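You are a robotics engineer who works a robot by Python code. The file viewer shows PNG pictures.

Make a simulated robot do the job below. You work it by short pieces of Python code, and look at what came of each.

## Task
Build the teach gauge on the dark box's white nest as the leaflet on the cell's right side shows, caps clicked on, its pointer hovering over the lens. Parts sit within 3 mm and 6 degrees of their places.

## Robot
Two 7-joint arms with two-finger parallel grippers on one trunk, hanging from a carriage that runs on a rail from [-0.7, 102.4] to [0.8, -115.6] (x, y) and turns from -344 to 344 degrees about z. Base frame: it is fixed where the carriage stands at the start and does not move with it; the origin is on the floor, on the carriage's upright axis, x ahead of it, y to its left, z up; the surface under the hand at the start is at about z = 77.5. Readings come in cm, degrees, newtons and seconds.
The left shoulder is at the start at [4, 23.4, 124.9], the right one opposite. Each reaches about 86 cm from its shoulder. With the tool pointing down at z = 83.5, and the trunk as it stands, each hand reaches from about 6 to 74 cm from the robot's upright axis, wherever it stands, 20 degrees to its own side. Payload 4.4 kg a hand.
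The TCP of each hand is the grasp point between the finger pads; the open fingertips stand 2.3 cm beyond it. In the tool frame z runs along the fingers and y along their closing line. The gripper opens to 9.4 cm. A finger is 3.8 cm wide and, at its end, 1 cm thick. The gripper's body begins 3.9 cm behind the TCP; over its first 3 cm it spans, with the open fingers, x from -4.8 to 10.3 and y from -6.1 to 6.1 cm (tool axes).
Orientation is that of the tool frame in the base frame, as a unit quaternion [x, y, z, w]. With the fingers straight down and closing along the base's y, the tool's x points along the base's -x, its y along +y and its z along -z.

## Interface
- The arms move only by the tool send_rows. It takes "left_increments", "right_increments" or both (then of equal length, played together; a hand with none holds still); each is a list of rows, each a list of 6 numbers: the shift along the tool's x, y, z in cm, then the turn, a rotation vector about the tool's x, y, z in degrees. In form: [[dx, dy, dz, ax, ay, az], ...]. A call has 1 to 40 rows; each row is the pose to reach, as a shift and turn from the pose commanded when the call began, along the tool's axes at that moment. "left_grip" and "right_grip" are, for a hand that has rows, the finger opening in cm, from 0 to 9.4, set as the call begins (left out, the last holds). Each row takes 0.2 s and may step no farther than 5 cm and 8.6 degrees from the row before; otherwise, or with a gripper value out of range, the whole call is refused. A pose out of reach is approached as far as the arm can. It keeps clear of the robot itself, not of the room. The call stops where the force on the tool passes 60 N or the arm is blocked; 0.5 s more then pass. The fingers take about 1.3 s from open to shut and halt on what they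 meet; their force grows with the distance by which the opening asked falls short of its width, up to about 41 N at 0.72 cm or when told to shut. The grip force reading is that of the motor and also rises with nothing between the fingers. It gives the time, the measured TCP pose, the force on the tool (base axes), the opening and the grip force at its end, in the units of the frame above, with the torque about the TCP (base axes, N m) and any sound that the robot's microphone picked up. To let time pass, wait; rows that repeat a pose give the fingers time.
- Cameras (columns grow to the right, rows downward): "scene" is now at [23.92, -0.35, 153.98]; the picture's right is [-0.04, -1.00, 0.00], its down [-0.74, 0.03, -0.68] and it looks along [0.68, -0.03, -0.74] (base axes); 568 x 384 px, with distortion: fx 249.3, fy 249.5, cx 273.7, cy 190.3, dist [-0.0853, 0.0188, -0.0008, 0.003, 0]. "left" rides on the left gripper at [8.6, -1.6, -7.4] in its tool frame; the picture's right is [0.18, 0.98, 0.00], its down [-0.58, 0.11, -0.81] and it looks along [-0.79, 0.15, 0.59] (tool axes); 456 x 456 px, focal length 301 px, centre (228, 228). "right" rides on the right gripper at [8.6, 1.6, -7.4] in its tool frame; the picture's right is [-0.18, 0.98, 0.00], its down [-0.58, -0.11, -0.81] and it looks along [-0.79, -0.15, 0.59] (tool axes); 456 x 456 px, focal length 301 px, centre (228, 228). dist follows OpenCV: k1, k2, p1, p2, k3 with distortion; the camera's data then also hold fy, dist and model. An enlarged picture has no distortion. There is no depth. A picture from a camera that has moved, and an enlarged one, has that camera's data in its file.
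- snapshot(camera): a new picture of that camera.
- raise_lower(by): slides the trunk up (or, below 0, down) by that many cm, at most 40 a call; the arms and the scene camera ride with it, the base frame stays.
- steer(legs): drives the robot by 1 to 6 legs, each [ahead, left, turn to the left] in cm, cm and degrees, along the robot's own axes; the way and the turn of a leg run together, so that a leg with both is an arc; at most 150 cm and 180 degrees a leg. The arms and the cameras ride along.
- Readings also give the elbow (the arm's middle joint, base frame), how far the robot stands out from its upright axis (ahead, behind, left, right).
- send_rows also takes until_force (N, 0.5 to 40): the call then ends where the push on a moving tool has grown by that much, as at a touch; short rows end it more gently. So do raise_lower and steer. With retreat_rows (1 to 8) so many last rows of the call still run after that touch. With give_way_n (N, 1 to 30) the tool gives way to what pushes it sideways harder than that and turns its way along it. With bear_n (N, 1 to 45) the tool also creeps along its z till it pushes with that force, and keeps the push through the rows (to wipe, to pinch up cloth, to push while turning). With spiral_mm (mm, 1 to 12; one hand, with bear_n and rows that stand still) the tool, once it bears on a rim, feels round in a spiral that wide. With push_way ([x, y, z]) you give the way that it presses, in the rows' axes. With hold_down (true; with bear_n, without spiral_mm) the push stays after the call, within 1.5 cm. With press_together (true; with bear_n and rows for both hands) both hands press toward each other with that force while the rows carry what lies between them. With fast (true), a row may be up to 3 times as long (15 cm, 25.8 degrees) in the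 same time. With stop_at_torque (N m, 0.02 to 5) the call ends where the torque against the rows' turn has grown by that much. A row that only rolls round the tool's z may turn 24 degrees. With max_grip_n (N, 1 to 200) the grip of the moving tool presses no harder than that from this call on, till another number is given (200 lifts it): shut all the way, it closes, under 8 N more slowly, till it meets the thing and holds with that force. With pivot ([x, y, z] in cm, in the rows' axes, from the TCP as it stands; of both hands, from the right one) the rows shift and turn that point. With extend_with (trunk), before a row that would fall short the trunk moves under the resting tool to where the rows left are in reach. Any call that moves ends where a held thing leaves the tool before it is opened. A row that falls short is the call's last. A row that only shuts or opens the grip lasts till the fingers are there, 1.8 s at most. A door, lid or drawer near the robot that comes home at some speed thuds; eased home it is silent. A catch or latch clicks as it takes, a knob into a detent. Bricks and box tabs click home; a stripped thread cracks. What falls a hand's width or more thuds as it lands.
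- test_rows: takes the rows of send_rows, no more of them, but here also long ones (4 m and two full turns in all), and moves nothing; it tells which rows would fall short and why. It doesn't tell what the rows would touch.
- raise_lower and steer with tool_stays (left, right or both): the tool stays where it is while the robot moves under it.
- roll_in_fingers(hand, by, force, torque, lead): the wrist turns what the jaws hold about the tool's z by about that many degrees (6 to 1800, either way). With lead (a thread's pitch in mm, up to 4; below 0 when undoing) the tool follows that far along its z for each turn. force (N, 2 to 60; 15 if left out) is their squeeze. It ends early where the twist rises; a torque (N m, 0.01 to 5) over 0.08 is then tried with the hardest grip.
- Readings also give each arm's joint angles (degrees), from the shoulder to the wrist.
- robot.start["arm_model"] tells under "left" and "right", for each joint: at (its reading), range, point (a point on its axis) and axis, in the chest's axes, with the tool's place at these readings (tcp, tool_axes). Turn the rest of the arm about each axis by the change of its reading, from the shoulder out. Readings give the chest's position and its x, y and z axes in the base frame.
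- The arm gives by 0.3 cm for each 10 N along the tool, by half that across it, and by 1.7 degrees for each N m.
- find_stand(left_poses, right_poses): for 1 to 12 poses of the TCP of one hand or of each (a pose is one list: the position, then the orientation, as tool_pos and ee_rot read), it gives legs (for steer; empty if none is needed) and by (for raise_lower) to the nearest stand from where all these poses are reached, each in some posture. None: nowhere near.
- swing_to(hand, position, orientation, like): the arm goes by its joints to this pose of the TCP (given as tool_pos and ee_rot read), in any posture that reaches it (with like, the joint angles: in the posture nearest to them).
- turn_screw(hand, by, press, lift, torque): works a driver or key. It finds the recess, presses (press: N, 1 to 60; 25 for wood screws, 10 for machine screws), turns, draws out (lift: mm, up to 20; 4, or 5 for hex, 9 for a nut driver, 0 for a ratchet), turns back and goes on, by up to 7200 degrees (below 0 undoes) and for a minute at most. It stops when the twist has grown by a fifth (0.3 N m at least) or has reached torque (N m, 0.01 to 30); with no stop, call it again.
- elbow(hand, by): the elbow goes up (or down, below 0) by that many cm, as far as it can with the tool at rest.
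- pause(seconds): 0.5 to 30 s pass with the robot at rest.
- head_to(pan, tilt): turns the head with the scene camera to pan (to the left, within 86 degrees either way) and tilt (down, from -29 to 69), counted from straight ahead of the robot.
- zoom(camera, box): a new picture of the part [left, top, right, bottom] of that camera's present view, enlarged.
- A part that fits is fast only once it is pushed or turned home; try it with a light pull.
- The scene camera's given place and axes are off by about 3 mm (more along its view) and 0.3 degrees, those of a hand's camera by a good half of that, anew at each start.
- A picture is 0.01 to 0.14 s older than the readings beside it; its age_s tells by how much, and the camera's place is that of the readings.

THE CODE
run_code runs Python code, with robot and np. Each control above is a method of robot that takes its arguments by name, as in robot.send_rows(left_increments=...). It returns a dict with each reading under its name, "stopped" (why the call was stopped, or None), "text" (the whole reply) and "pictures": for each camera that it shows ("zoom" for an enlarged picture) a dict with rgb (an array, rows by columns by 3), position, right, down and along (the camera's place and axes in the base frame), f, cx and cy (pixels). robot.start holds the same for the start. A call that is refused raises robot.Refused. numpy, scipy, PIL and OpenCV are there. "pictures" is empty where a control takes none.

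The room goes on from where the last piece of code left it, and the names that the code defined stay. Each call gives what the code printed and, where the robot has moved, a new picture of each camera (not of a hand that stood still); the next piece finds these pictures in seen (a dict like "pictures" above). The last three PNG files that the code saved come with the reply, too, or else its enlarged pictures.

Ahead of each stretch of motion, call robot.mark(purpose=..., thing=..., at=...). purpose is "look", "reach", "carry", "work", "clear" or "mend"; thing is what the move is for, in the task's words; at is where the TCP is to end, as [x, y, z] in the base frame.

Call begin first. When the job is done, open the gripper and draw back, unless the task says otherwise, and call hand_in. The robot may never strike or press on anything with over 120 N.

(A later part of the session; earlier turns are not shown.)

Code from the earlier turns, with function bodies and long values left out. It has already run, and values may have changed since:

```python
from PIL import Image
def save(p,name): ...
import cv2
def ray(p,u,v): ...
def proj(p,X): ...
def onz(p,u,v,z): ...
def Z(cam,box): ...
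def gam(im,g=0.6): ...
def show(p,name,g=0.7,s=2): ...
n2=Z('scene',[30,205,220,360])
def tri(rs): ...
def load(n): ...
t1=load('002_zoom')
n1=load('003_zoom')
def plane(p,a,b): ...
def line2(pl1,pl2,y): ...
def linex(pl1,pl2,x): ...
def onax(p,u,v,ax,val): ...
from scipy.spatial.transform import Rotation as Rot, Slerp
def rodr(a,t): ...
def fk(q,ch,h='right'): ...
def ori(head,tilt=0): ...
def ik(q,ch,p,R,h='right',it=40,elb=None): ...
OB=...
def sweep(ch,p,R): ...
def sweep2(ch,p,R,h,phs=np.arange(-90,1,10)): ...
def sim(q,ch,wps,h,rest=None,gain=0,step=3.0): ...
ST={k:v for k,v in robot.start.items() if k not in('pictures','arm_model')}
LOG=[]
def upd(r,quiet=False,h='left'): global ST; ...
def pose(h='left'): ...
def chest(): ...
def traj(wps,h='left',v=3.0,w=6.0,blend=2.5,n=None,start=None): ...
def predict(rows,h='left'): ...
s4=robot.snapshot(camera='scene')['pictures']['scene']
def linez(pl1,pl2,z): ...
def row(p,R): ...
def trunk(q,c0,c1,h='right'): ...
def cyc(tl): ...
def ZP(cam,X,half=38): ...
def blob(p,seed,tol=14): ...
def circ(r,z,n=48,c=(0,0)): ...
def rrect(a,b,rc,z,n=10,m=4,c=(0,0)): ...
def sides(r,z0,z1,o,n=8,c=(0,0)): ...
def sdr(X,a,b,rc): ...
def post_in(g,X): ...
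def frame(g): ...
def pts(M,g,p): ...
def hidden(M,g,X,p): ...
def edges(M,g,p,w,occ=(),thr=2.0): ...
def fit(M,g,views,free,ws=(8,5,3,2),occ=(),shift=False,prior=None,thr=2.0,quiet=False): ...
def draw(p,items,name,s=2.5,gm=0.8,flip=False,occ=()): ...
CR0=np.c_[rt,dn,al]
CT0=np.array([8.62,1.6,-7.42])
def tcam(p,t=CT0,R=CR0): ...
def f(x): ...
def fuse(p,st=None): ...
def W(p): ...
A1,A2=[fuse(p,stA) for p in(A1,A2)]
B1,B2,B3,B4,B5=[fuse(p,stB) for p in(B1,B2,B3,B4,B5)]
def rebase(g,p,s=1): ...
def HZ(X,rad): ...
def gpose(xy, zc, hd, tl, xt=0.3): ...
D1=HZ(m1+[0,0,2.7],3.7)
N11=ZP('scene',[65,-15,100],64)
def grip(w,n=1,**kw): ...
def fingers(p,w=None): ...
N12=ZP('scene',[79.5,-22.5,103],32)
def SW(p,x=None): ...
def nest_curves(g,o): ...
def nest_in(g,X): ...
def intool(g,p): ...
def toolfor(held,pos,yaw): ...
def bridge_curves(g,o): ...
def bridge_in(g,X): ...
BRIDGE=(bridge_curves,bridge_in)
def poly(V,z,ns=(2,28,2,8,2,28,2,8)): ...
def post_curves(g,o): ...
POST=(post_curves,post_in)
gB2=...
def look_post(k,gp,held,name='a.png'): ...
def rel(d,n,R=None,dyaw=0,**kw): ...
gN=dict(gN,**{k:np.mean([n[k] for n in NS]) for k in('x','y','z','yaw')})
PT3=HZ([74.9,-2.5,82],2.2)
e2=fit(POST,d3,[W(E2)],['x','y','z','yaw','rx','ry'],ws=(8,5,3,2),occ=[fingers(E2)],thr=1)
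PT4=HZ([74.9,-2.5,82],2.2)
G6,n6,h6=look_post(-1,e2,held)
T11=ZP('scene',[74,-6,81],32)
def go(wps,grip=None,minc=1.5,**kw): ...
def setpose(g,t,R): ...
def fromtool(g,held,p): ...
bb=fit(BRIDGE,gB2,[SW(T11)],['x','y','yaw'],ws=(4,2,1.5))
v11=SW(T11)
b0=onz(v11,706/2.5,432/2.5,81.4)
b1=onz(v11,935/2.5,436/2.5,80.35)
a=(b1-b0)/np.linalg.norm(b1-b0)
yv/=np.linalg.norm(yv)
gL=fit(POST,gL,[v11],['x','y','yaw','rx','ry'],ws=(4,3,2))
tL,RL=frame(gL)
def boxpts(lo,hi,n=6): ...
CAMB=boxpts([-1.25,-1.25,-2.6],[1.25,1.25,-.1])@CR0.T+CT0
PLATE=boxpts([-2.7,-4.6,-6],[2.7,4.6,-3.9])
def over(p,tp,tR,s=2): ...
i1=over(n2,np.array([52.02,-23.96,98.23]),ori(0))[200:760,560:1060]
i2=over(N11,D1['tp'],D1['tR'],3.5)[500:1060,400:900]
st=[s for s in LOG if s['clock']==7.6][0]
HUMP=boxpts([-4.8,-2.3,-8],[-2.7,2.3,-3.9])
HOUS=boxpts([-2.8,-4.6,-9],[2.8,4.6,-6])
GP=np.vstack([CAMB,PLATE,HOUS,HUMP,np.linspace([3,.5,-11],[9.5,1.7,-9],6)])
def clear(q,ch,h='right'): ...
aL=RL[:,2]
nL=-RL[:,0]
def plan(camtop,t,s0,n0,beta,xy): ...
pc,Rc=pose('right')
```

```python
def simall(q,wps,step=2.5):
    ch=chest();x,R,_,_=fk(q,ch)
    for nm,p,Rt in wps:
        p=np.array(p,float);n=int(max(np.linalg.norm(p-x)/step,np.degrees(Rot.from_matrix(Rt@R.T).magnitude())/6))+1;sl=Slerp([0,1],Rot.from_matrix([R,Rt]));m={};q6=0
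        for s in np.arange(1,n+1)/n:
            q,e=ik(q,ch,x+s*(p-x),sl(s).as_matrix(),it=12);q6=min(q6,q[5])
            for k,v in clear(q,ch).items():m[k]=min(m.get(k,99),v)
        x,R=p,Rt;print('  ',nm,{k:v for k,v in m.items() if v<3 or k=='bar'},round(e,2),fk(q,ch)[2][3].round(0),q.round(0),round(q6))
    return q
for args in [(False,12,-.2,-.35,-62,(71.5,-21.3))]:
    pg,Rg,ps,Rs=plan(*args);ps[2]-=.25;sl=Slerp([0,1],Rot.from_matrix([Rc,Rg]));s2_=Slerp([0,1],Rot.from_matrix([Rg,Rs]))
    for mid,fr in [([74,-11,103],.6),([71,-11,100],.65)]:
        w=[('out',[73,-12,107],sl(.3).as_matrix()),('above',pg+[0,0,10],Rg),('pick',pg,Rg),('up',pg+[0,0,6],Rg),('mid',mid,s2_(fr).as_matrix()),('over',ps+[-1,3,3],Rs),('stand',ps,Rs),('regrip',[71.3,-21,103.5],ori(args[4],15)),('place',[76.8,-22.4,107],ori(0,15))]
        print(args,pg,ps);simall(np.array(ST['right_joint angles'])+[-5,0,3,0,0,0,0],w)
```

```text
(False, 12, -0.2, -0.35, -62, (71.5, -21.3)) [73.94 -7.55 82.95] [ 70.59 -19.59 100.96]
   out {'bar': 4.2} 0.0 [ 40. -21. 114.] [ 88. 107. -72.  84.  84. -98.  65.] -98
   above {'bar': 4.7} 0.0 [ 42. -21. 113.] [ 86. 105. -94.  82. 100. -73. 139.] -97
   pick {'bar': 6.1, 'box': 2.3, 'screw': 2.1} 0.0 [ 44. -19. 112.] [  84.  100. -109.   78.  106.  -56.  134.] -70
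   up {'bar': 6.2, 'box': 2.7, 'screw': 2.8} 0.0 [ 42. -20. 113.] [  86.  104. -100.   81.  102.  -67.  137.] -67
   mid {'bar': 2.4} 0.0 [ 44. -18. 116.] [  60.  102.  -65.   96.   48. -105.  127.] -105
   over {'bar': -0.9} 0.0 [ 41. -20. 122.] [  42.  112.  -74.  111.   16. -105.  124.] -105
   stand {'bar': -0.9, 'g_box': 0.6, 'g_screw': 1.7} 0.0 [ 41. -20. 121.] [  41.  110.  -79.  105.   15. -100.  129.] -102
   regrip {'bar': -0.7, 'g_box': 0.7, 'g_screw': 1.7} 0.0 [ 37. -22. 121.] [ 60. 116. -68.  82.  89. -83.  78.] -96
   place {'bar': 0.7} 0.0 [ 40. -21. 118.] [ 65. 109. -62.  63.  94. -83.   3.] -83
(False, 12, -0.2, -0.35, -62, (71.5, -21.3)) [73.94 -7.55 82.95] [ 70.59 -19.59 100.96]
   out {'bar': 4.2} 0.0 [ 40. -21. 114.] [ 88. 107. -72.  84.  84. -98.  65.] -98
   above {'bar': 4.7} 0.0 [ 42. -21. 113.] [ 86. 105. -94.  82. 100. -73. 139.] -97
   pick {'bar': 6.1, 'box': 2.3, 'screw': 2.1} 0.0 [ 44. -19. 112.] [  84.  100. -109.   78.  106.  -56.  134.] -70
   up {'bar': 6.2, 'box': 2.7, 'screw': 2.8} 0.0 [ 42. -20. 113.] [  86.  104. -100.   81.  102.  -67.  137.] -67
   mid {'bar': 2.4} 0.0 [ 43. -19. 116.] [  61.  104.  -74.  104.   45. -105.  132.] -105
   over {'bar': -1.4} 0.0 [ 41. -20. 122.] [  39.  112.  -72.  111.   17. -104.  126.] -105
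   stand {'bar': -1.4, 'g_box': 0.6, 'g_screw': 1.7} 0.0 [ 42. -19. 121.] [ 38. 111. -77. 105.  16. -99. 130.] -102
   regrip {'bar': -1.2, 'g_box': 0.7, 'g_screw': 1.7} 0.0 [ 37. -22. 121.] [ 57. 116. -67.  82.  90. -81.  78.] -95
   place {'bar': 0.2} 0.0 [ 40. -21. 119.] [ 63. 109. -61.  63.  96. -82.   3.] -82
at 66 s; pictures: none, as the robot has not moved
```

```python
scr=tri([ray(SW(N11),857/2.5,469/2.5),ray(SW(n2),634/2,495/2),ray(SW(t1),531,94)]);print(scr)
c=scr[0];OB['screw']=([c[0]-.5,c[1]-.5,99],[c[0]+.5,c[1]+.5,c[2]+.1])
def plan2(t,s0,n0,beta,xy,dl):
    Rg=ori(-117,-t);pg=tL+s0*aL+n0*nL-Rg@[1.9,0,2.3];hl=(Rg.T@(tL-pg),Rg.T@RL)
    Rs=ori(beta,101.7-t-dl);f=np.array([np.cos(np.radians(beta)),np.sin(np.radians(beta)),0])
    ps=np.r_[xy,99.0]+1.35*f-Rs@(hl[0]+hl[1]@[1.35,0,0]);print('finger corner z',(ps+Rs@[1.9,0,2.3])[2]);return pg,Rg,ps,Rs
for args in [(13,-.2,-.35,-48,(71.2,-22),18)]:
    pg,Rg,ps,Rs=plan2(*args);sl=Slerp([0,1],Rot.from_matrix([Rc,Rg]));s2_=Slerp([0,1],Rot.from_matrix([Rg,Rs]))
    for mid,Rm in [([73,-11,101],s2_(.6).as_matrix()),([72,-11,100],ori(-58,35))]:
        w=[('out',[73,-12,107],sl(.3).as_matrix()),('above',pg+[0,0,10],Rg),('pick',pg,Rg),('up',pg+[0,0,6],Rg),('mid',mid,Rm),('over',ps+[-1,3,3],Rs),('stand',ps,Rs),('regrip',[71,-21.7,103.5],ori(args[3],15)),('place',[76.8,-22.4,107],ori(0,15))]
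        print(args,pg,ps);simall(np.array(ST['right_joint angles'])+[-5,0,3,0,0,0,0],w)
```

```text
(array([ 62.71, -20.41,  99.59]), [0.045, 0.051, 0.076])
finger corner z 99.11888804030265
(13, -0.2, -0.35, -48, (71.2, -22), 18) [73.93 -7.58 82.91] [ 70.4  -21.1  101.67]
   out {'bar': 4.2} 0.0 [ 40. -21. 114.] [ 88. 107. -72.  84.  85. -98.  65.] -98
   above {'bar': 4.7} 0.0 [ 41. -21. 113.] [ 87. 105. -95.  82. 101. -73. 138.] -97
   pick {'bar': 6.2, 'box': 2.0, 'screw': 2.5} 0.0 [ 44. -19. 112.] [  84.  101. -110.   78.  107.  -56.  134.] -69
   up {'bar': 6.3, 'box': 2.4} 0.0 [ 42. -20. 113.] [  86.  104. -101.   81.  102.  -66.  137.] -66
   mid {'bar': 4.4} 0.0 [ 41. -21. 115.] [ 77. 107. -80. 101.  54. -94. 120.] -94
   over {'bar': 4.4} 0.0 [ 33. -24. 120.] [ 67. 121. -84. 115.  23. -83. 106.] -93
   stand {'bar': 5.2, 'g_box': 1.3, 'g_screw': 1.0} 0.0 [ 34. -24. 119.] [ 67. 121. -90. 110.  20. -76. 109.] -79
   regrip {'bar': 2.3, 'g_box': 1.9, 'g_screw': 1.5} 0.0 [ 36. -23. 118.] [ 70. 116. -73.  83.  85. -84.  63.] -84
   place {'bar': 2.3} 0.0 [ 40. -21. 117.] [ 72. 108. -64.  63.  90. -85.   3.] -85
(13, -0.2, -0.35, -48, (71.2, -22), 18) [73.93 -7.58 82.91] [ 70.4  -21.1  101.67]
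   out {'bar': 4.2} 0.0 [ 40. -21. 114.] [ 88. 107. -72.  84.  85. -98.  65.] -98
   above {'bar': 4.7} 0.0 [ 41. -21. 113.] [ 87. 105. -95.  82. 101. -73. 138.] -97
   pick {'bar': 6.2, 'box': 2.0, 'screw': 2.5} 0.0 [ 44. -19. 112.] [  84.  101. -110.   78.  107.  -56.  134.] -69
   up {'bar': 6.3, 'box': 2.4} 0.0 [ 42. -20. 113.] [  86.  104. -101.   81.  102.  -66.  137.] -66
   mid {'bar': 4.7} 0.0 [ 40. -21. 115.] [ 78. 108. -81. 101.  59. -92.  98.] -92
   over {'bar': 4.8} 0.0 [ 33. -25. 118.] [ 71. 121. -86. 115.  22. -83. 104.] -91
   stand {'bar': 6.1, 'g_box': 1.3, 'g_screw': 1.0} 0.0 [ 33. -25. 118.] [ 71. 121. -91. 110.  19. -77. 107.] -80
   regrip {'bar': 3.2, 'g_box': 1.9, 'g_screw': 1.5} 0.0 [ 36. -24. 117.] [ 74. 116. -74.  83.  83. -86.  63.] -86
   place {'bar': 3.0} 0.0 [ 41. -21. 116.] [ 76. 107. -65.  63.  88. -87.   3.] -87
at 66 s; pictures: none, as the robot has not moved
```

```python
robot.mark(purpose='mend',thing='second post, lying on the tray: grip its foot',at=list(pg))
go([([74,-12,107],ori(-40,8)),(pg+[0,-.3,13],ori(-105,-9)),(pg+[0,0,4],Rg)],grip=3.9,v=2.6,blend=2.5,minc=2)
H1=HZ(tL+2.6*aL,4.6)
gL2=fit(POST,gL,[W(H1)],['x','y','z','yaw','rx','ry'],ws=(16,11,7,4,2),occ=[fingers(H1)]);draw(W(H1),[(POST,gL2)],'a.png',occ=[fingers(H1)]);print(frame(gL2))
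```

```text
pred right [ 42.35 -19.95 112.21] [  87.1  103.4 -104.9   80.3  103.2  -63.   136.1] ('box', 3.1) 0.0
t=71.0 right p=[74.14 -7.6  87.21] hd=-117.3 tilt=-13.2 roll=0.1 F=[0.1, 0.6, 0.1] M=[-0.01, -0.02, 0.03] w=3.86 g=0.1 elb=[41.97, -19.93, 112.18] q=[89.4, 103.8, -106.6, 80.4, 102.5, -63.1, 136.2] stop=None
    ["right joints allow a turn about the tool's z of: [30.0, -310.0]", 'stops so far: 1']
{'x': 74.784, 'y': -5.53, 'z': 81.737, 'yaw': -117.396, 'rx': 91.439, 'ry': -45.414} rms 0.36 n 129 
(array([74.78, -5.53, 81.74]), array([[ 0.08,  0.9 , -0.43],
       [ 0.2 , -0.44, -0.88],
       [-0.98, -0.02, -0.21]]))
at 71 s; pictures: scene, right, a.png
```

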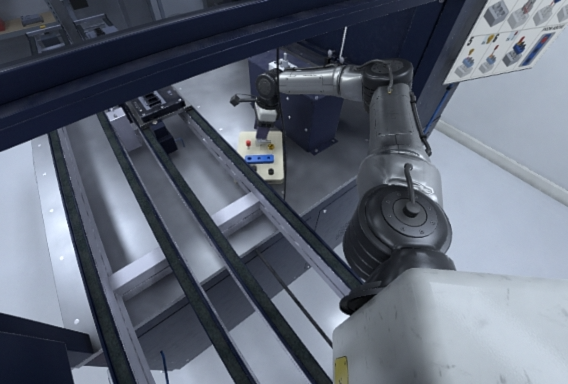

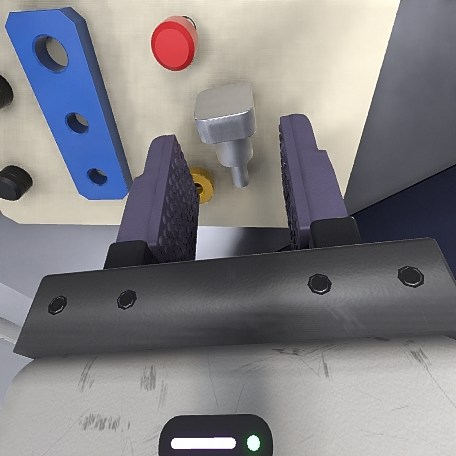

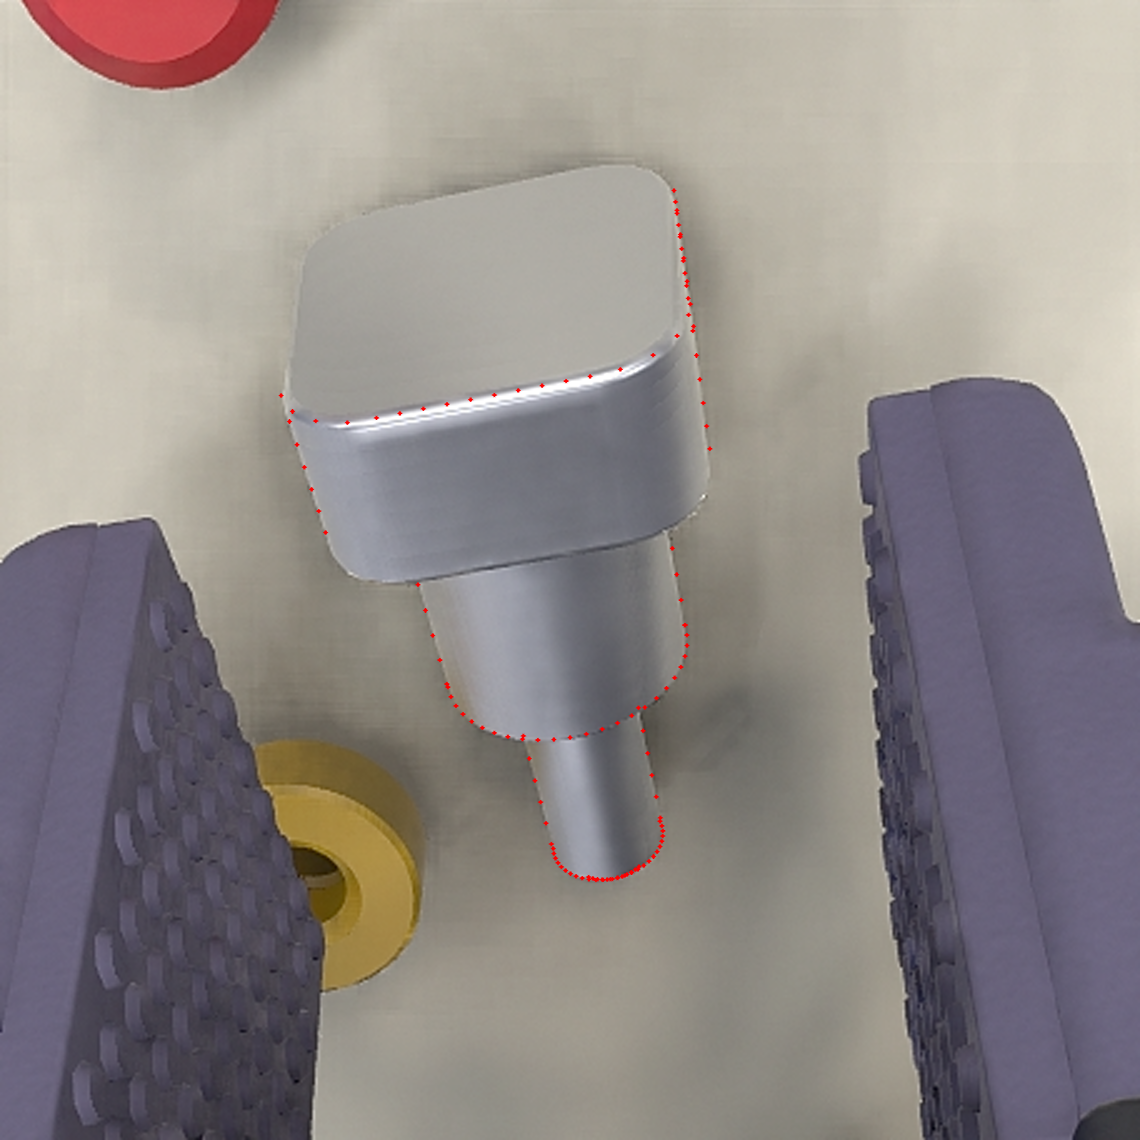

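```python
H2=HZ([67.7,-2,81],5);H3=HZ([70.26,-8.88,80.5],1.6);H4=HZ([74.9,-2.55,82],1.7);H5=HZ([60.7,-1.7,80.6],1.6)
gB3=fit(BRIDGE,dict(gB2,pitch=3.25,h=1.2),[W(H2)],['x','y','z','yaw','L1','L2','B','c','h','rs','rb'],ws=(12,8,5,3,2),occ=[fingers(H2)]);draw(W(H2),[(BRIDGE,gB3)],'a.png')
def bush_curves(g,o): return [circ(g['R'],-g['c']),circ(g['R'],-g['h']),circ(g['ro'],0),circ(g['ri'],-g['hi']),sides(g['R'],-g['h'],-g['c'],o,5),sides(g['rs'],-g['h']-g['hs'],-g['h'],o,6),circ(g['rs'],-g['h']-g['hs'])]
def bush_in(g,X):
    r=np.linalg.norm(X[...,:2],axis=-1);z=X[...,2];hole=r<np.interp(z,[-g['hi'],0],[g['ri'],g['ro']])+.01
    return ~hole&(((z<-g['c']-.01)&(z>-g['h']+.01)&(r<g['R']-.01))|((z<-.01)&(z>-g['h']+.01)&(r<g['R']-g['c']-.01))|((z<-.3)&(z>-g['h']-g['hs'])&(r<g['rs']-.01)))
BUSH=(bush_curves,bush_in)
def ptr_curves(g,o): return [circ(g['rt'],0),circ(g['R'],-g['c']),circ(g['R'],-g['h']),sides(g['R'],-g['h'],-g['c'],o,10),sides(g['rs'],-g['h']-g['hs'],-g['h'],o,16)]
def ptr_in(g,X):
    r=np.linalg.norm(X[...,:2],axis=-1);z=X[...,2]
    return ((z<-.01)&(z>-g['h']+.01)&(r<np.interp(z,[-g['c'],0],[g['R'],g['rt']])-.012))|((z<-.3)&(z>-g['h']-g['hs'])&(r<g['rs']-.01))
PTR=(ptr_curves,ptr_in)
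TRAY=((None,lambda g,X:X[...,2]<0),dict(x=0,y=0,z=79.85))
gU=dict(x=70.26,y=-8.86,z=80.93,R=1.1,c=.05,h=.8,ro=.6,ri=.45,hi=.2,rs=.7,hs=1.1,rx=0,ry=0)
gU,V=fit(BUSH,gU,[W(B5),W(A2)],['x','y','z','R','h','ro','ri','hi'],ws=(8,5,3,2),shift=True,occ=[TRAY]);draw(V[0],[(BUSH,gU)],'b.png',occ=[TRAY])
gU1=fit(BUSH,gU,[W(H3)],['x','y','z'],ws=(20,12,8,5,3),occ=[TRAY,fingers(H3)])
gT=dict(x=74.88,y=-2.54,z=83.03,R=.8,c=.2,rt=.62,h=1.55,rs=.4,hs=3,rx=0,ry=0)
gT,V=fit(PTR,gT,[W(B4),W(A1)],['x','y','z','R','h','rt','c','rs','rx','ry'],ws=(10,7,5,3,2),shift=True,occ=[TRAY])
for v in (PT3,PT4,H4):g_=fit(PTR,gT,[W(v)],['x','y','z','rx','ry'],ws=(25,15,8,5,3),occ=[TRAY])
draw(W(H4),[(PTR,g_)],'c.png',occ=[TRAY]);print(H1['tp'],pose('right')[0])
```

```text
{'x': 67.64, 'y': -2.059, 'z': 5061.632, 'yaw': 55.153, 'L1': 1128767.071, 'L2': 738830.462, 'B': 954960.08, 'c': 955235.998, 'h': -4980.659, 'rs': 0.541, 'rb': 0.724} rms 0.29 n 216 
{'x': 70.22, 'y': -8.83, 'z': 81.033, 'R': 1.102, 'h': 0.846, 'ro': 0.579, 'ri': 0.425, 'hi': 0.144} rms 0.29 n 346 [[-0.017, -0.016, -0.015], [0.017, 0.016, 0.015]]
{'x': 70.01, 'y': -8.887, 'z': 81.087} rms 0.34 n 82 
{'x': 74.846, 'y': -2.536, 'z': 83.15, 'R': 0.846, 'h': 1.567, 'rt': 0.651, 'c': 0.215, 'rs': 0.41, 'rx': 1.352, 'ry': -1.865} rms 0.38 n 299 [[-0.018, -0.029, -0.024], [0.018, 0.029, 0.024]]
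{'x': 74.919, 'y': -2.443, 'z': 83.15, 'rx': 1.784, 'ry': -1.606} rms 0.42 n 141 
{'x': 74.824, 'y': -2.507, 'z': 83.095, 'rx': 1.747, 'ry': -1.529} rms 0.48 n 141 
{'x': 74.722, 'y': -2.59, 'z': 83.233, 'rx': 1.455, 'ry': -1.471} rms 0.48 n 139 
[74.04 -7.67 87.17] [74.14 -7.6  87.21]
at 71 s; pictures: a.png, b.png, c.png
```

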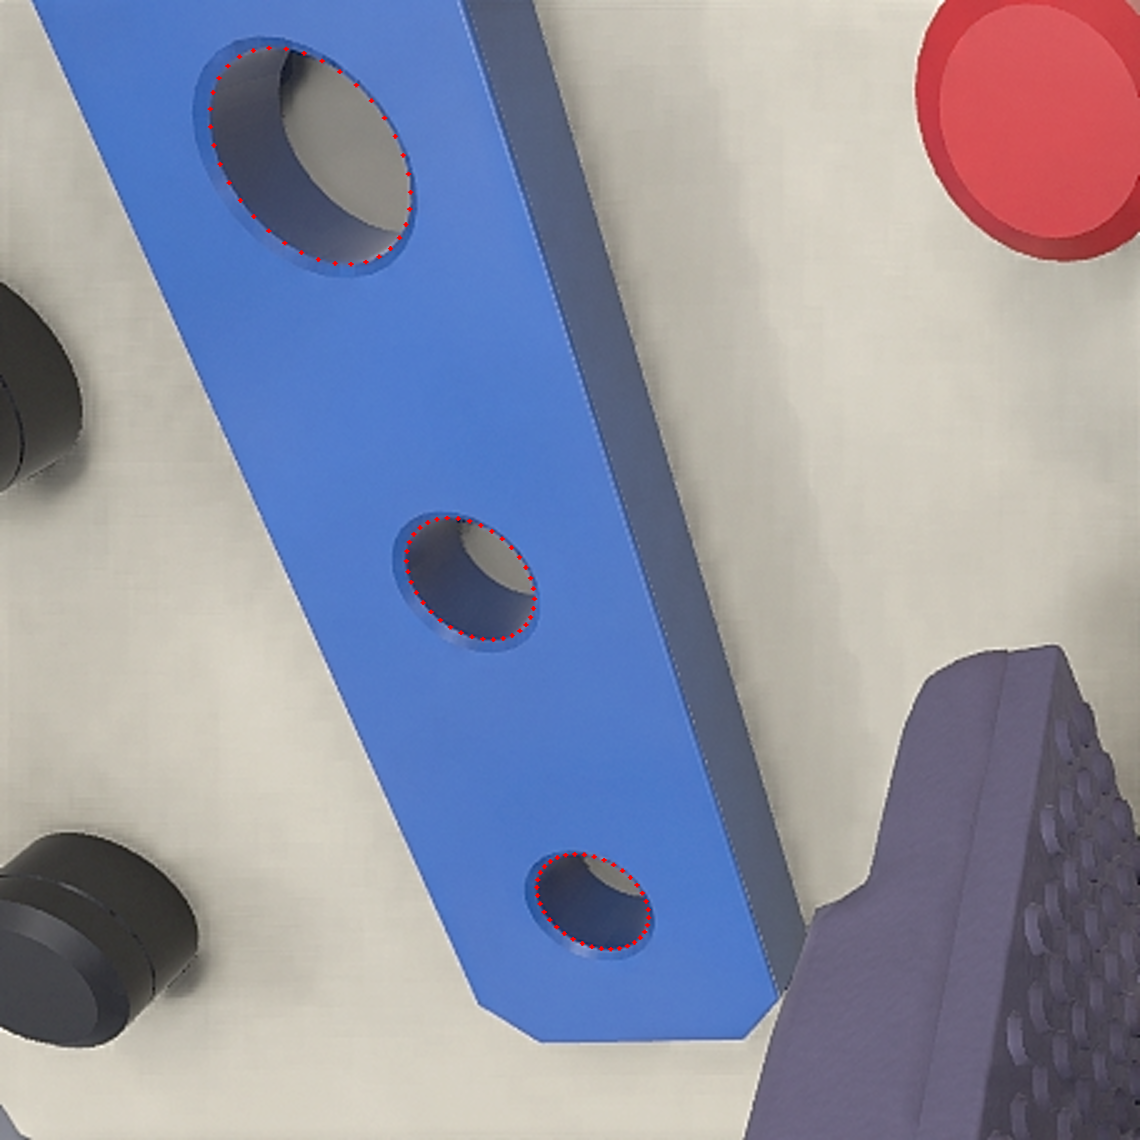

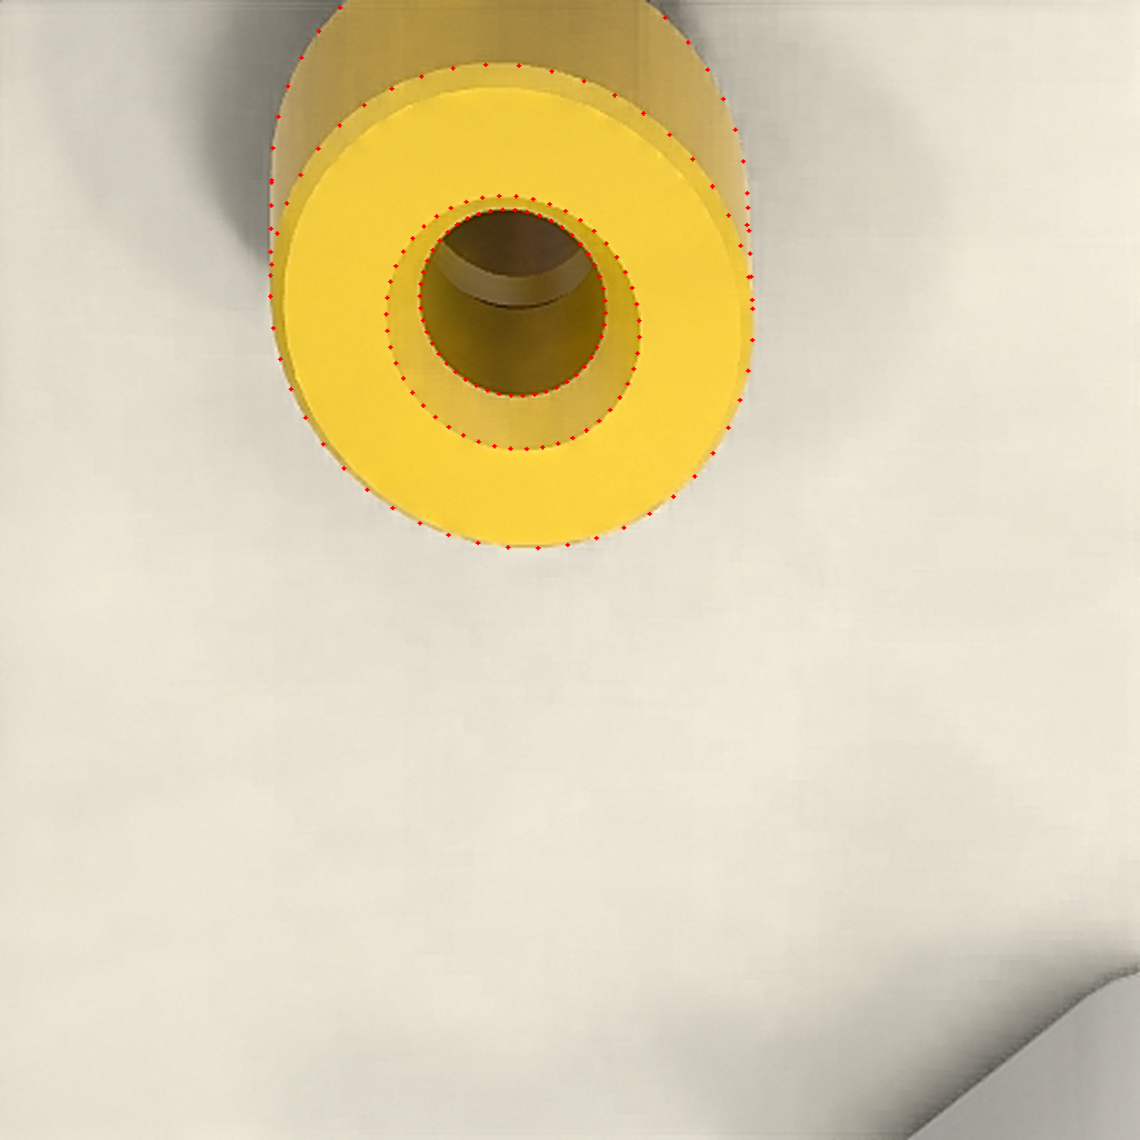

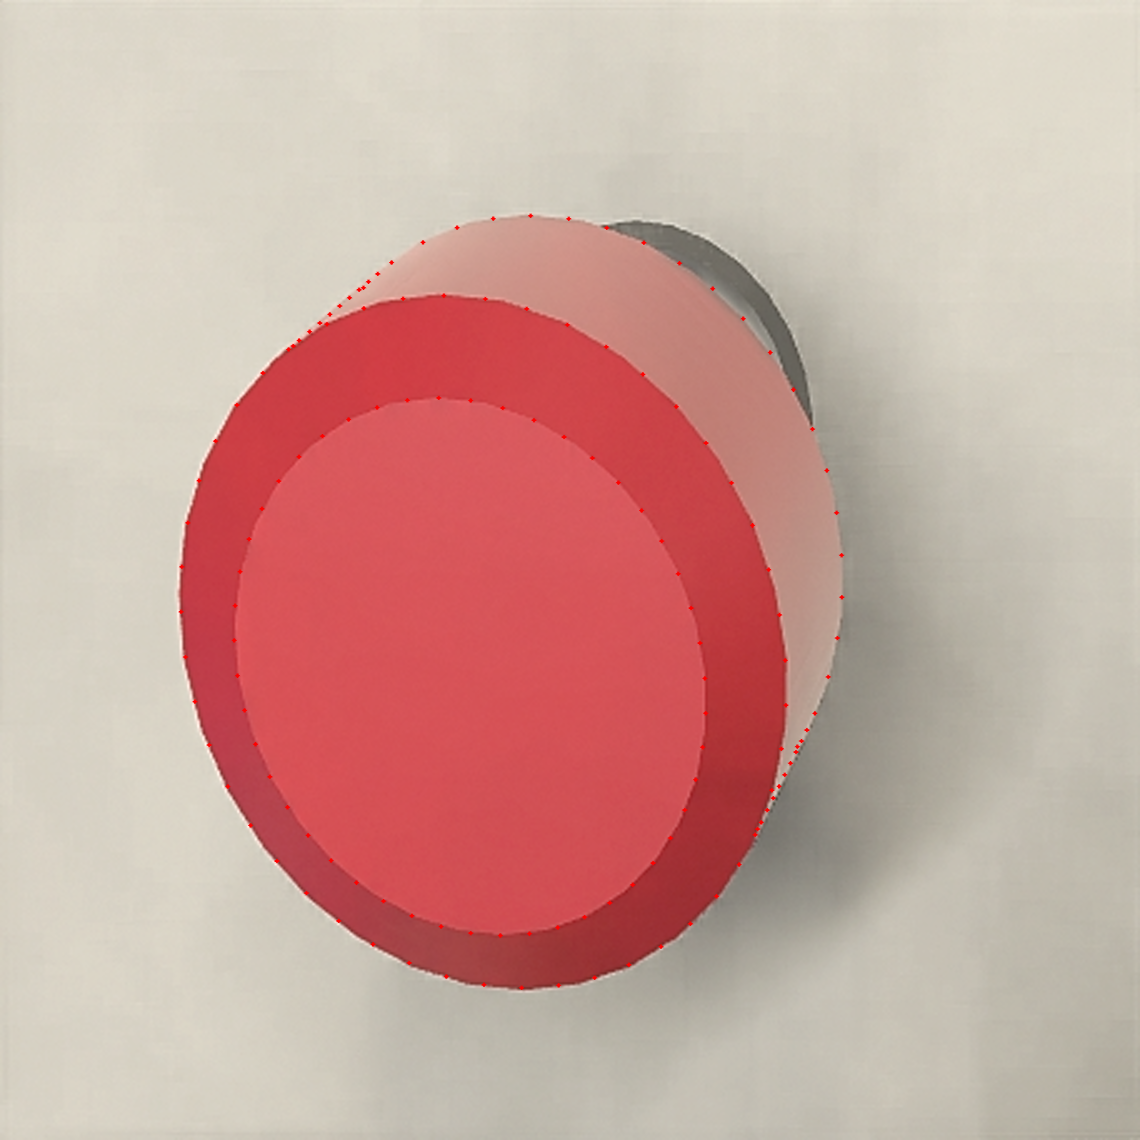

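```python
gL2=fit(POST,dict(gL2,z=81.58),[W(H1)],['x','y','yaw','rx','ry'],ws=(6,4,2),occ=[fingers(H1)]);tL,RL=frame(gL2)
br=np.degrees(np.arctan2(RL[1,2],RL[0,2]));print(tL,br,np.degrees(np.arcsin(RL[2,2])))
aL=np.array([np.cos(np.radians(br))*.977,np.sin(np.radians(br))*.977,-.213]);yv=np.cross([0,0,1],aL);yv/=np.linalg.norm(yv);RL=np.c_[np.cross(yv,aL),yv,aL];nL=-RL[:,0]
Rg=ori(br,-13);pg=tL-.15*aL-.4*nL-Rg@[1.9,0,2.3];print(pg,pg+Rg@[-1.9,0,2.3])
go([(pg+[0,0,2.5],Rg),(pg,Rg)],v=1.0,blend=.6,start=(H1['tp'],H1['tR']),until_force=6)
grip(0,max_grip_n=30)
H6=HZ(tL+2.6*aL,4.6);gL3=fit(POST,setpose(gL2,tL,RL),[W(H6)],['x','y','z'],ws=(8,5,3,2),occ=[fingers(H6)]);draw(W(H6),[(POST,gL3)],'a.png',occ=[fingers(H6)])
held=intool(gL3,H6);print(held)
```

```text
{'x': 74.749, 'y': -5.587, 'yaw': -117.498, 'rx': 90.918, 'ry': -45.383} rms 0.43 n 130 
[74.75 -5.59 81.58] -116.52660872745427 -11.614938286686991
[73.79 -7.5  83.03] [73.2  -8.69 80.37]
pred right [ 43.41 -19.11 111.73] [  88.3  101.1 -112.8   78.2  105.8  -56.8  134. ] ('box', 2.1) 0.0
t=73.2 right p=[73.84 -7.43 82.86] hd=-116.7 tilt=-12.8 roll=0.1 F=[-0.3, 0.3, 0.1] M=[-0.02, -0.01, 0.01] w=3.86 g=0.1 elb=[43.76, -19.01, 112.13] q=[87.2, 101.2, -112.5, 78.4, 106.0, -56.1, 134.0] stop=None
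    ["right joints allow a turn about the tool's z of: [40.0, -300.0]", 'stops so far: 1']
t=74.5 right p=[73.84 -7.44 82.85] hd=-116.7 tilt=-12.8 roll=0.1 F=[0.0, 0.4, 0.4] M=[0.01, -0.02, 0.01] w=2.76 g=25.0 elb=[43.37, -19.07, 111.68] q=[87.2, 101.2, -112.5, 78.4, 106.1, -56.1, 134.0] stop=None
    ['left_mean force: [0.03, 0.07, -0.03]', 'right_mean force: [0.0, -0.01, 0.08]', "right joints allow a turn about the tool's z of: [40.0, -300.0]", 'stops so far: 1']
{'x': 74.788, 'y': -5.641, 'z': 81.446} rms 0.46 n 80 
(array([ 1.64, -0.03,  1.91]), array([[-0.01,  0.  , -1.  ],
       [-0.  ,  1.  ,  0.  ],
       [ 1.  ,  0.  , -0.01]]))
at 75 s; pictures: scene, right, a.png
```

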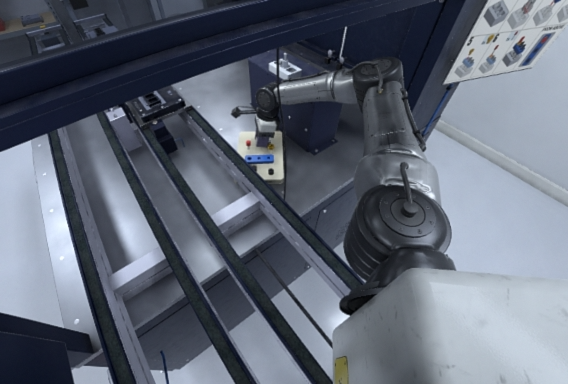

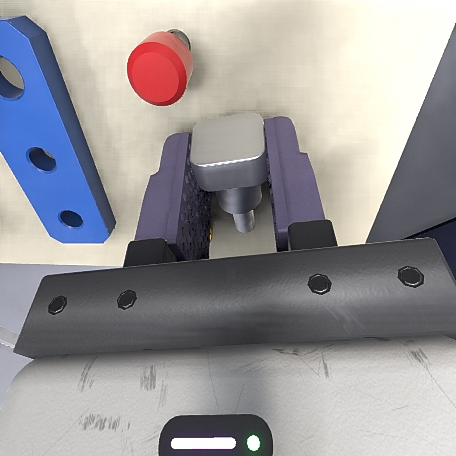

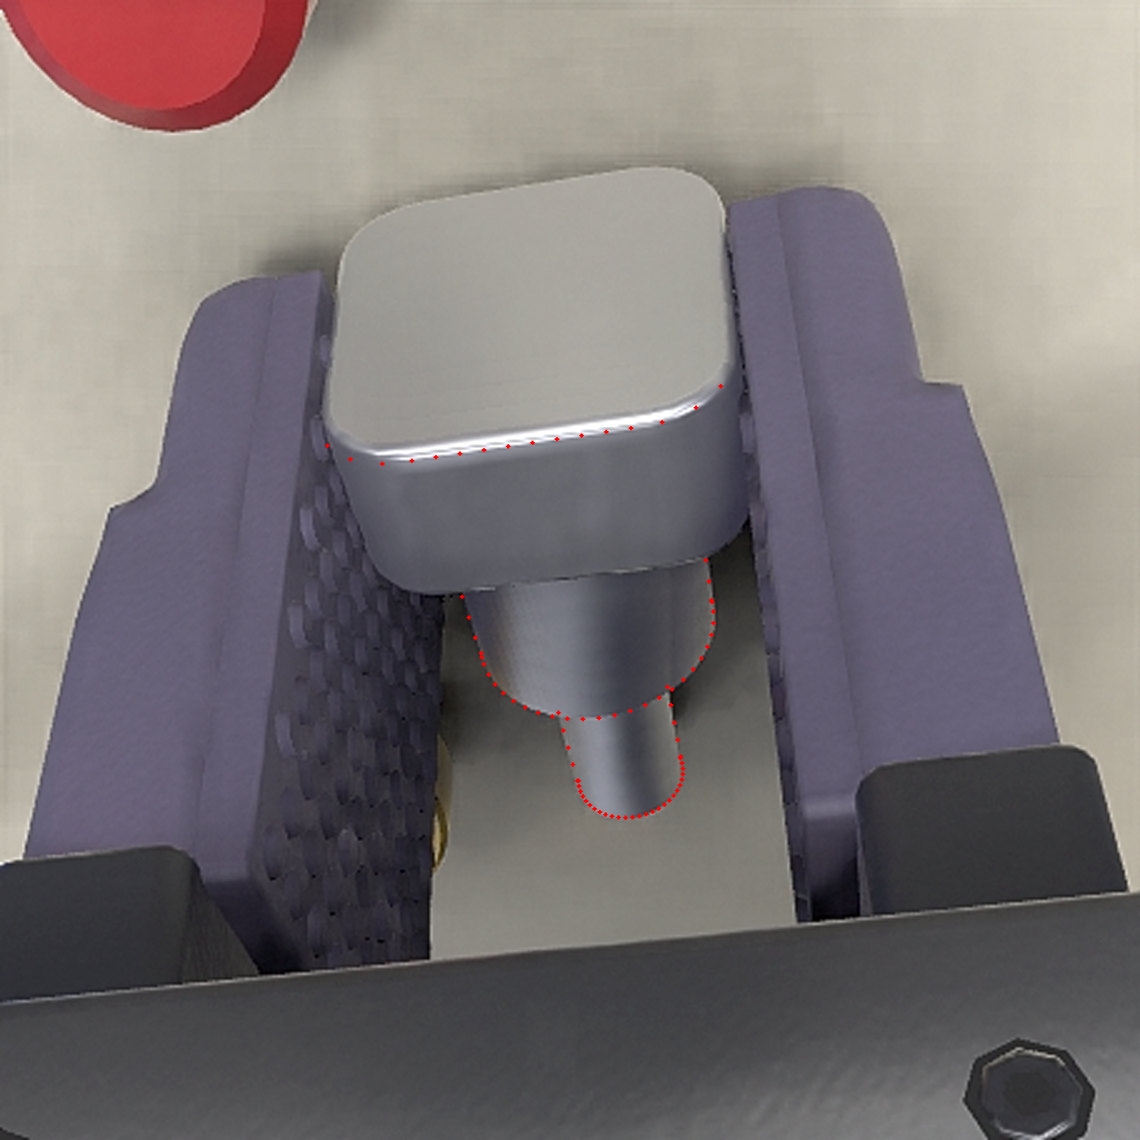

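```python
beta=-48;Rs=ori(beta,72);fw=np.array([np.cos(np.radians(beta)),np.sin(np.radians(beta)),0])
ps=np.array([71.2,-22,99.02])+1.35*fw-Rs@(held[0]+held[1]@[1.35,0,0]);print(ps,(ps+Rs@[1.87,0,2.3])[2],Rs@held[1][:,2])
robot.mark(purpose='mend',thing='second post: stand it upright on the box to grip it anew',at=list(ps))
p0,Rp=H6['tp'],H6['tR']
go([(p0+[0,0,7],Rp),([72,-11,100],ori(-58,35)),(ps+[-1,3,3.5],Rs),(ps+[0,0,.9],Rs)],v=2.2,w=5.5,blend=1.8,start=(p0,Rp),minc=1.3)
S2=ZP('scene',[71,-20,100],40);show(S2,'a.png',.7,2.5)
```

```text
[ 70.39 -21.05 101.57] 99.0814843311731 [ 0.2  -0.22  0.95]
pred right [ 32.97 -24.93 117.45] [ 73.3 120.8 -91.9 110.3  17.9 -78.4 105.5] ('g_screw', 1.5) 0.0
t=81.6 right p=[ 70.3  -20.97 102.47] hd=-47.8 tilt=71.9 roll=0.1 F=[0.5, 0.1, -0.6] M=[0.01, 0.01, -0.01] w=2.76 g=24.9 elb=[33.05, -25.04, 117.47] q=[74.0, 121.2, -92.4, 110.4, 17.7, -78.1, 105.4] stop=None
    ["right joints allow a turn about the tool's z of: [130.0, -360.0]", 'stops so far: 1']
at 82 s; pictures: scene, right, a.png
```

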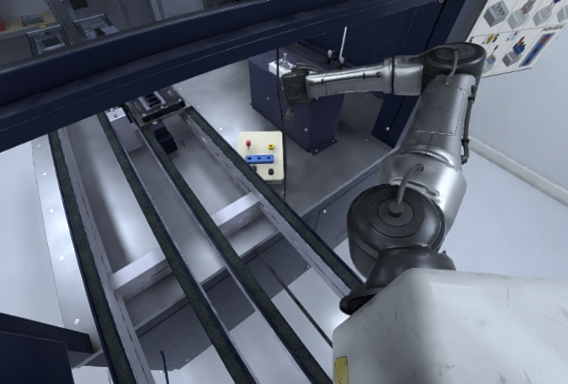

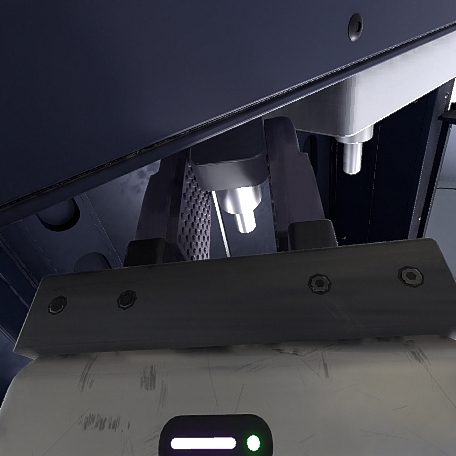

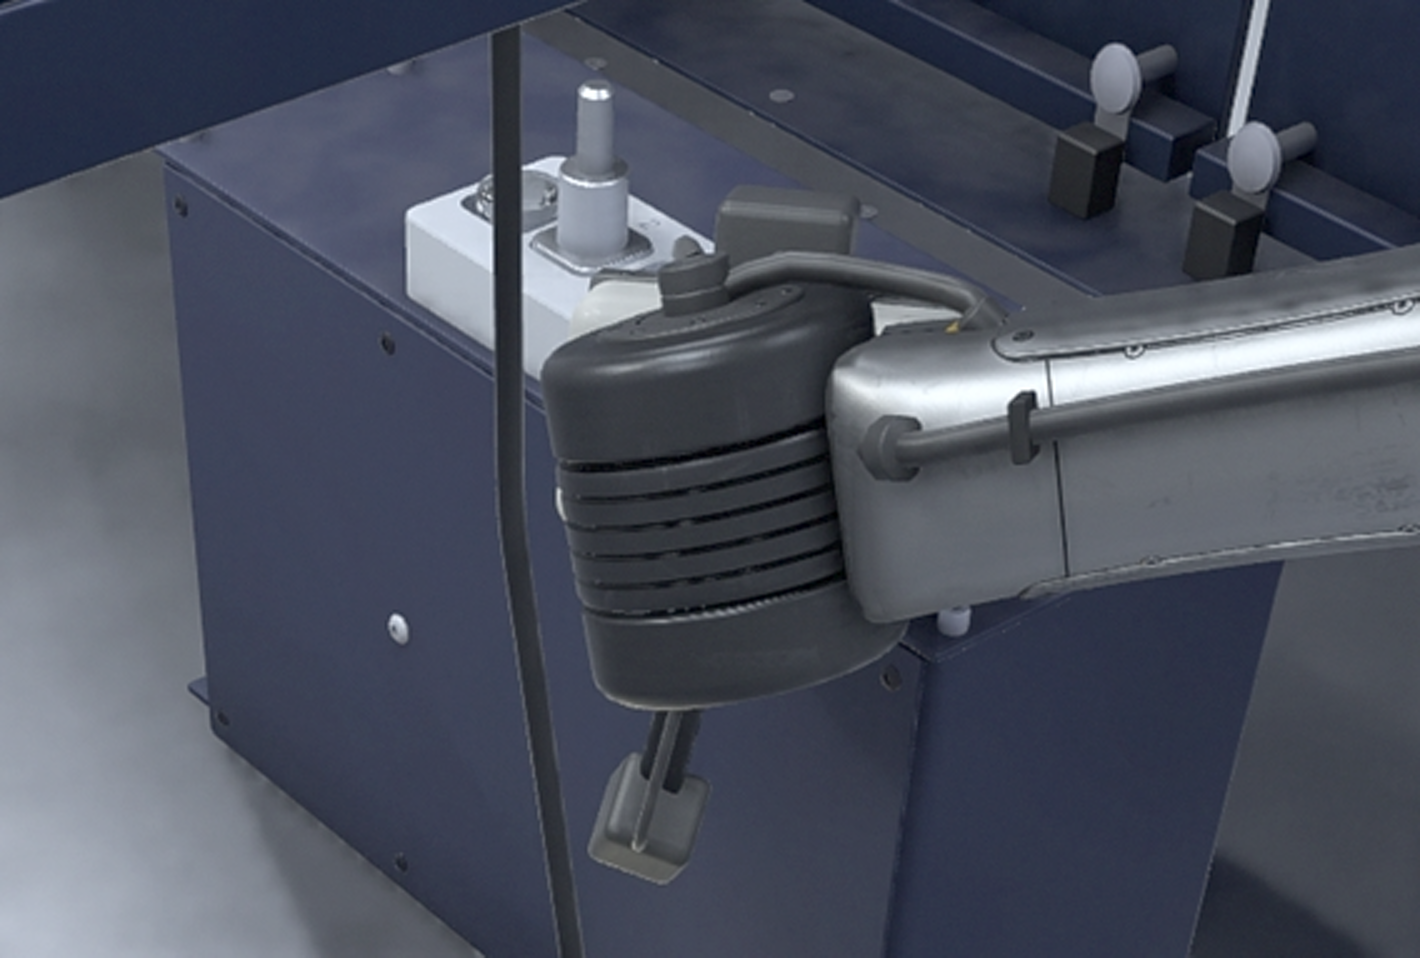

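```python
r=rel([0,0,-1.3],9,until_force=3)
if r['stopped'] and 'force' in r['stopped']:
    grip(3.6,n=2)
    H7=HZ([71.2,-22,102],4);show(H7,'a.png',.6,2)
```

```text
t=83.7 right p=[ 70.45 -21.13 101.56] hd=-47.8 tilt=71.9 roll=0.1 F=[0.4, 0.4, 0.9] M=[-0.03, 0.01, 0.01] w=2.76 g=24.7 elb=[33.31, -25.16, 117.41] q=[73.9, 120.7, -93.7, 110.1, 17.0, -77.8, 106.7] stop=stopped in row 8 (right hand): the force on the tool changed by as much as was asked; the commanded pose now lies on the row's line, as far along as the tool got
    ["right joints allow a turn about the tool's z of: [130.0, -360.0]", 'stops so far: 1', "stopped in row 8 (right hand): the force on the tool changed by as much as was asked; the commanded pose now lies on the row's line, as far along as the tool got"]
t=84.4 right p=[ 70.42 -21.11 101.57] hd=-47.9 tilt=71.8 roll=0.2 F=[-0.4, 0.7, -1.0] M=[0.0, -0.03, -0.02] w=3.63 g=0.1 elb=[32.92, -24.9, 117.43] q=[73.9, 120.8, -93.7, 110.1, 17.0, -77.9, 106.7] stop=None
    ['left_mean force: [0.38, -0.07, 0.32]', 'right_mean force: [-0.04, -0.52, 0.03]', "right joints allow a turn about the tool's z of: [130.0, -360.0]", 'stops so far: 1']
at 84 s; pictures: scene, right, a.png
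```

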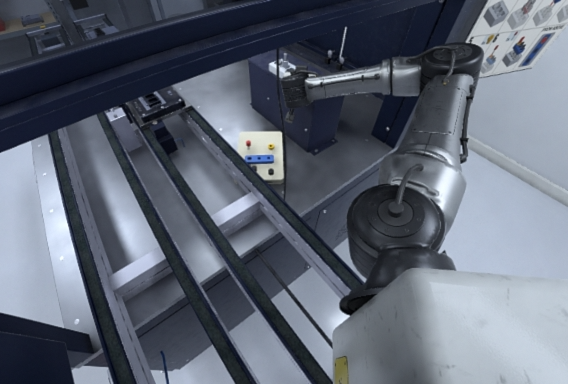

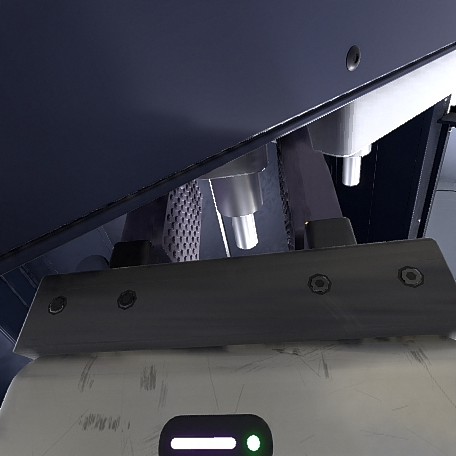

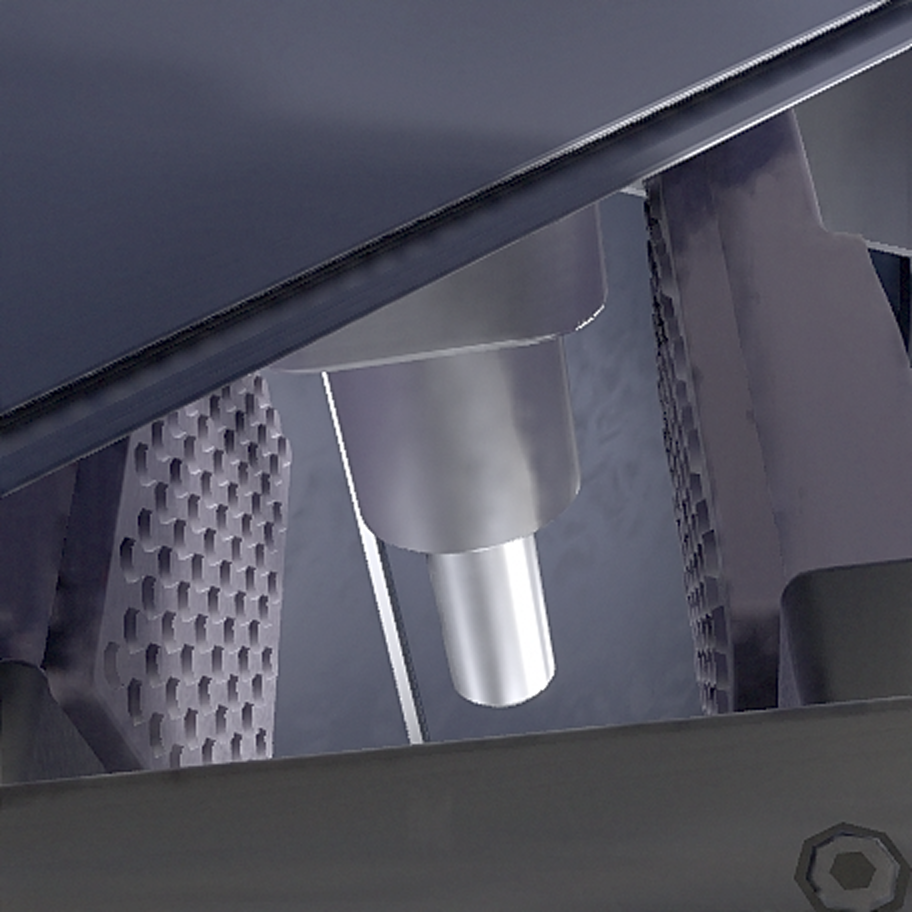

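```python
gS=fit(POST,dict(e2,x=71.2,y=-22,z=99.02,yaw=-48,rx=0,ry=0),[W(H7)],['x','y','z','rx','ry'],ws=(12,8,5,3),occ=[fingers(H7),((None,lambda g,X:(X[...,2]<99.05)&(X[...,1]<-18.9)),dict(x=0,y=0,z=0))],thr=1)
assert abs(gS['rx'])<4 and abs(gS['ry'])<4
pg,Rg=gpose([gS['x'],gS['y']],99.02+1.6,-53,15,xt=0.15)
robot.mark(purpose='mend',thing='second post: grip its waist anew',at=list(pg))
p0,Rp=H7['tp'],H7['tR']
go([(p0+[0,0,1.3],ori(-48,58)),(pg+[0,0,.9],Rg)],v=1.0,w=5.5,blend=.6,start=(p0,Rp),minc=.8)
D4=HZ([gS['x'],gS['y'],101.7],3.7);d4=fit(POST,dict(gS,rx=0,ry=0,z=99.02),[W(D4)],['x','y','z','yaw'],ws=(16,11,7,4,2),occ=[fingers(D4)],thr=1);draw(W(D4),[(POST,d4)],'a.png',gm=.6)
```

```text
{'x': 71.345, 'y': -22.18, 'z': 99.127, 'rx': -0.51, 'ry': -0.006} rms 0.48 n 95 
pred right [ 36.47 -23.52 116.49] [ 78.1 114.8 -74.3  81.9  80.5 -89.7  66.8] ('g_screw', 1.0) 0.0
t=87.6 right p=[ 71.11 -21.72 104.24] hd=-52.7 tilt=15.1 roll=-0.2 F=[-0.6, 0.0, -0.4] M=[0.01, 0.0, 0.0] w=3.63 g=0.2 elb=[36.41, -23.69, 116.84] q=[76.8, 115.0, -73.7, 81.9, 81.0, -89.2, 66.8] stop=None
    ["right joints allow a turn about the tool's z of: [100.0, -240.0]", 'stops so far: 1']
{'x': 71.27, 'y': -21.952, 'z': 98.875, 'yaw': -46.587} rms 0.37 n 242
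at 88 s; pictures: scene, right, a.png
```

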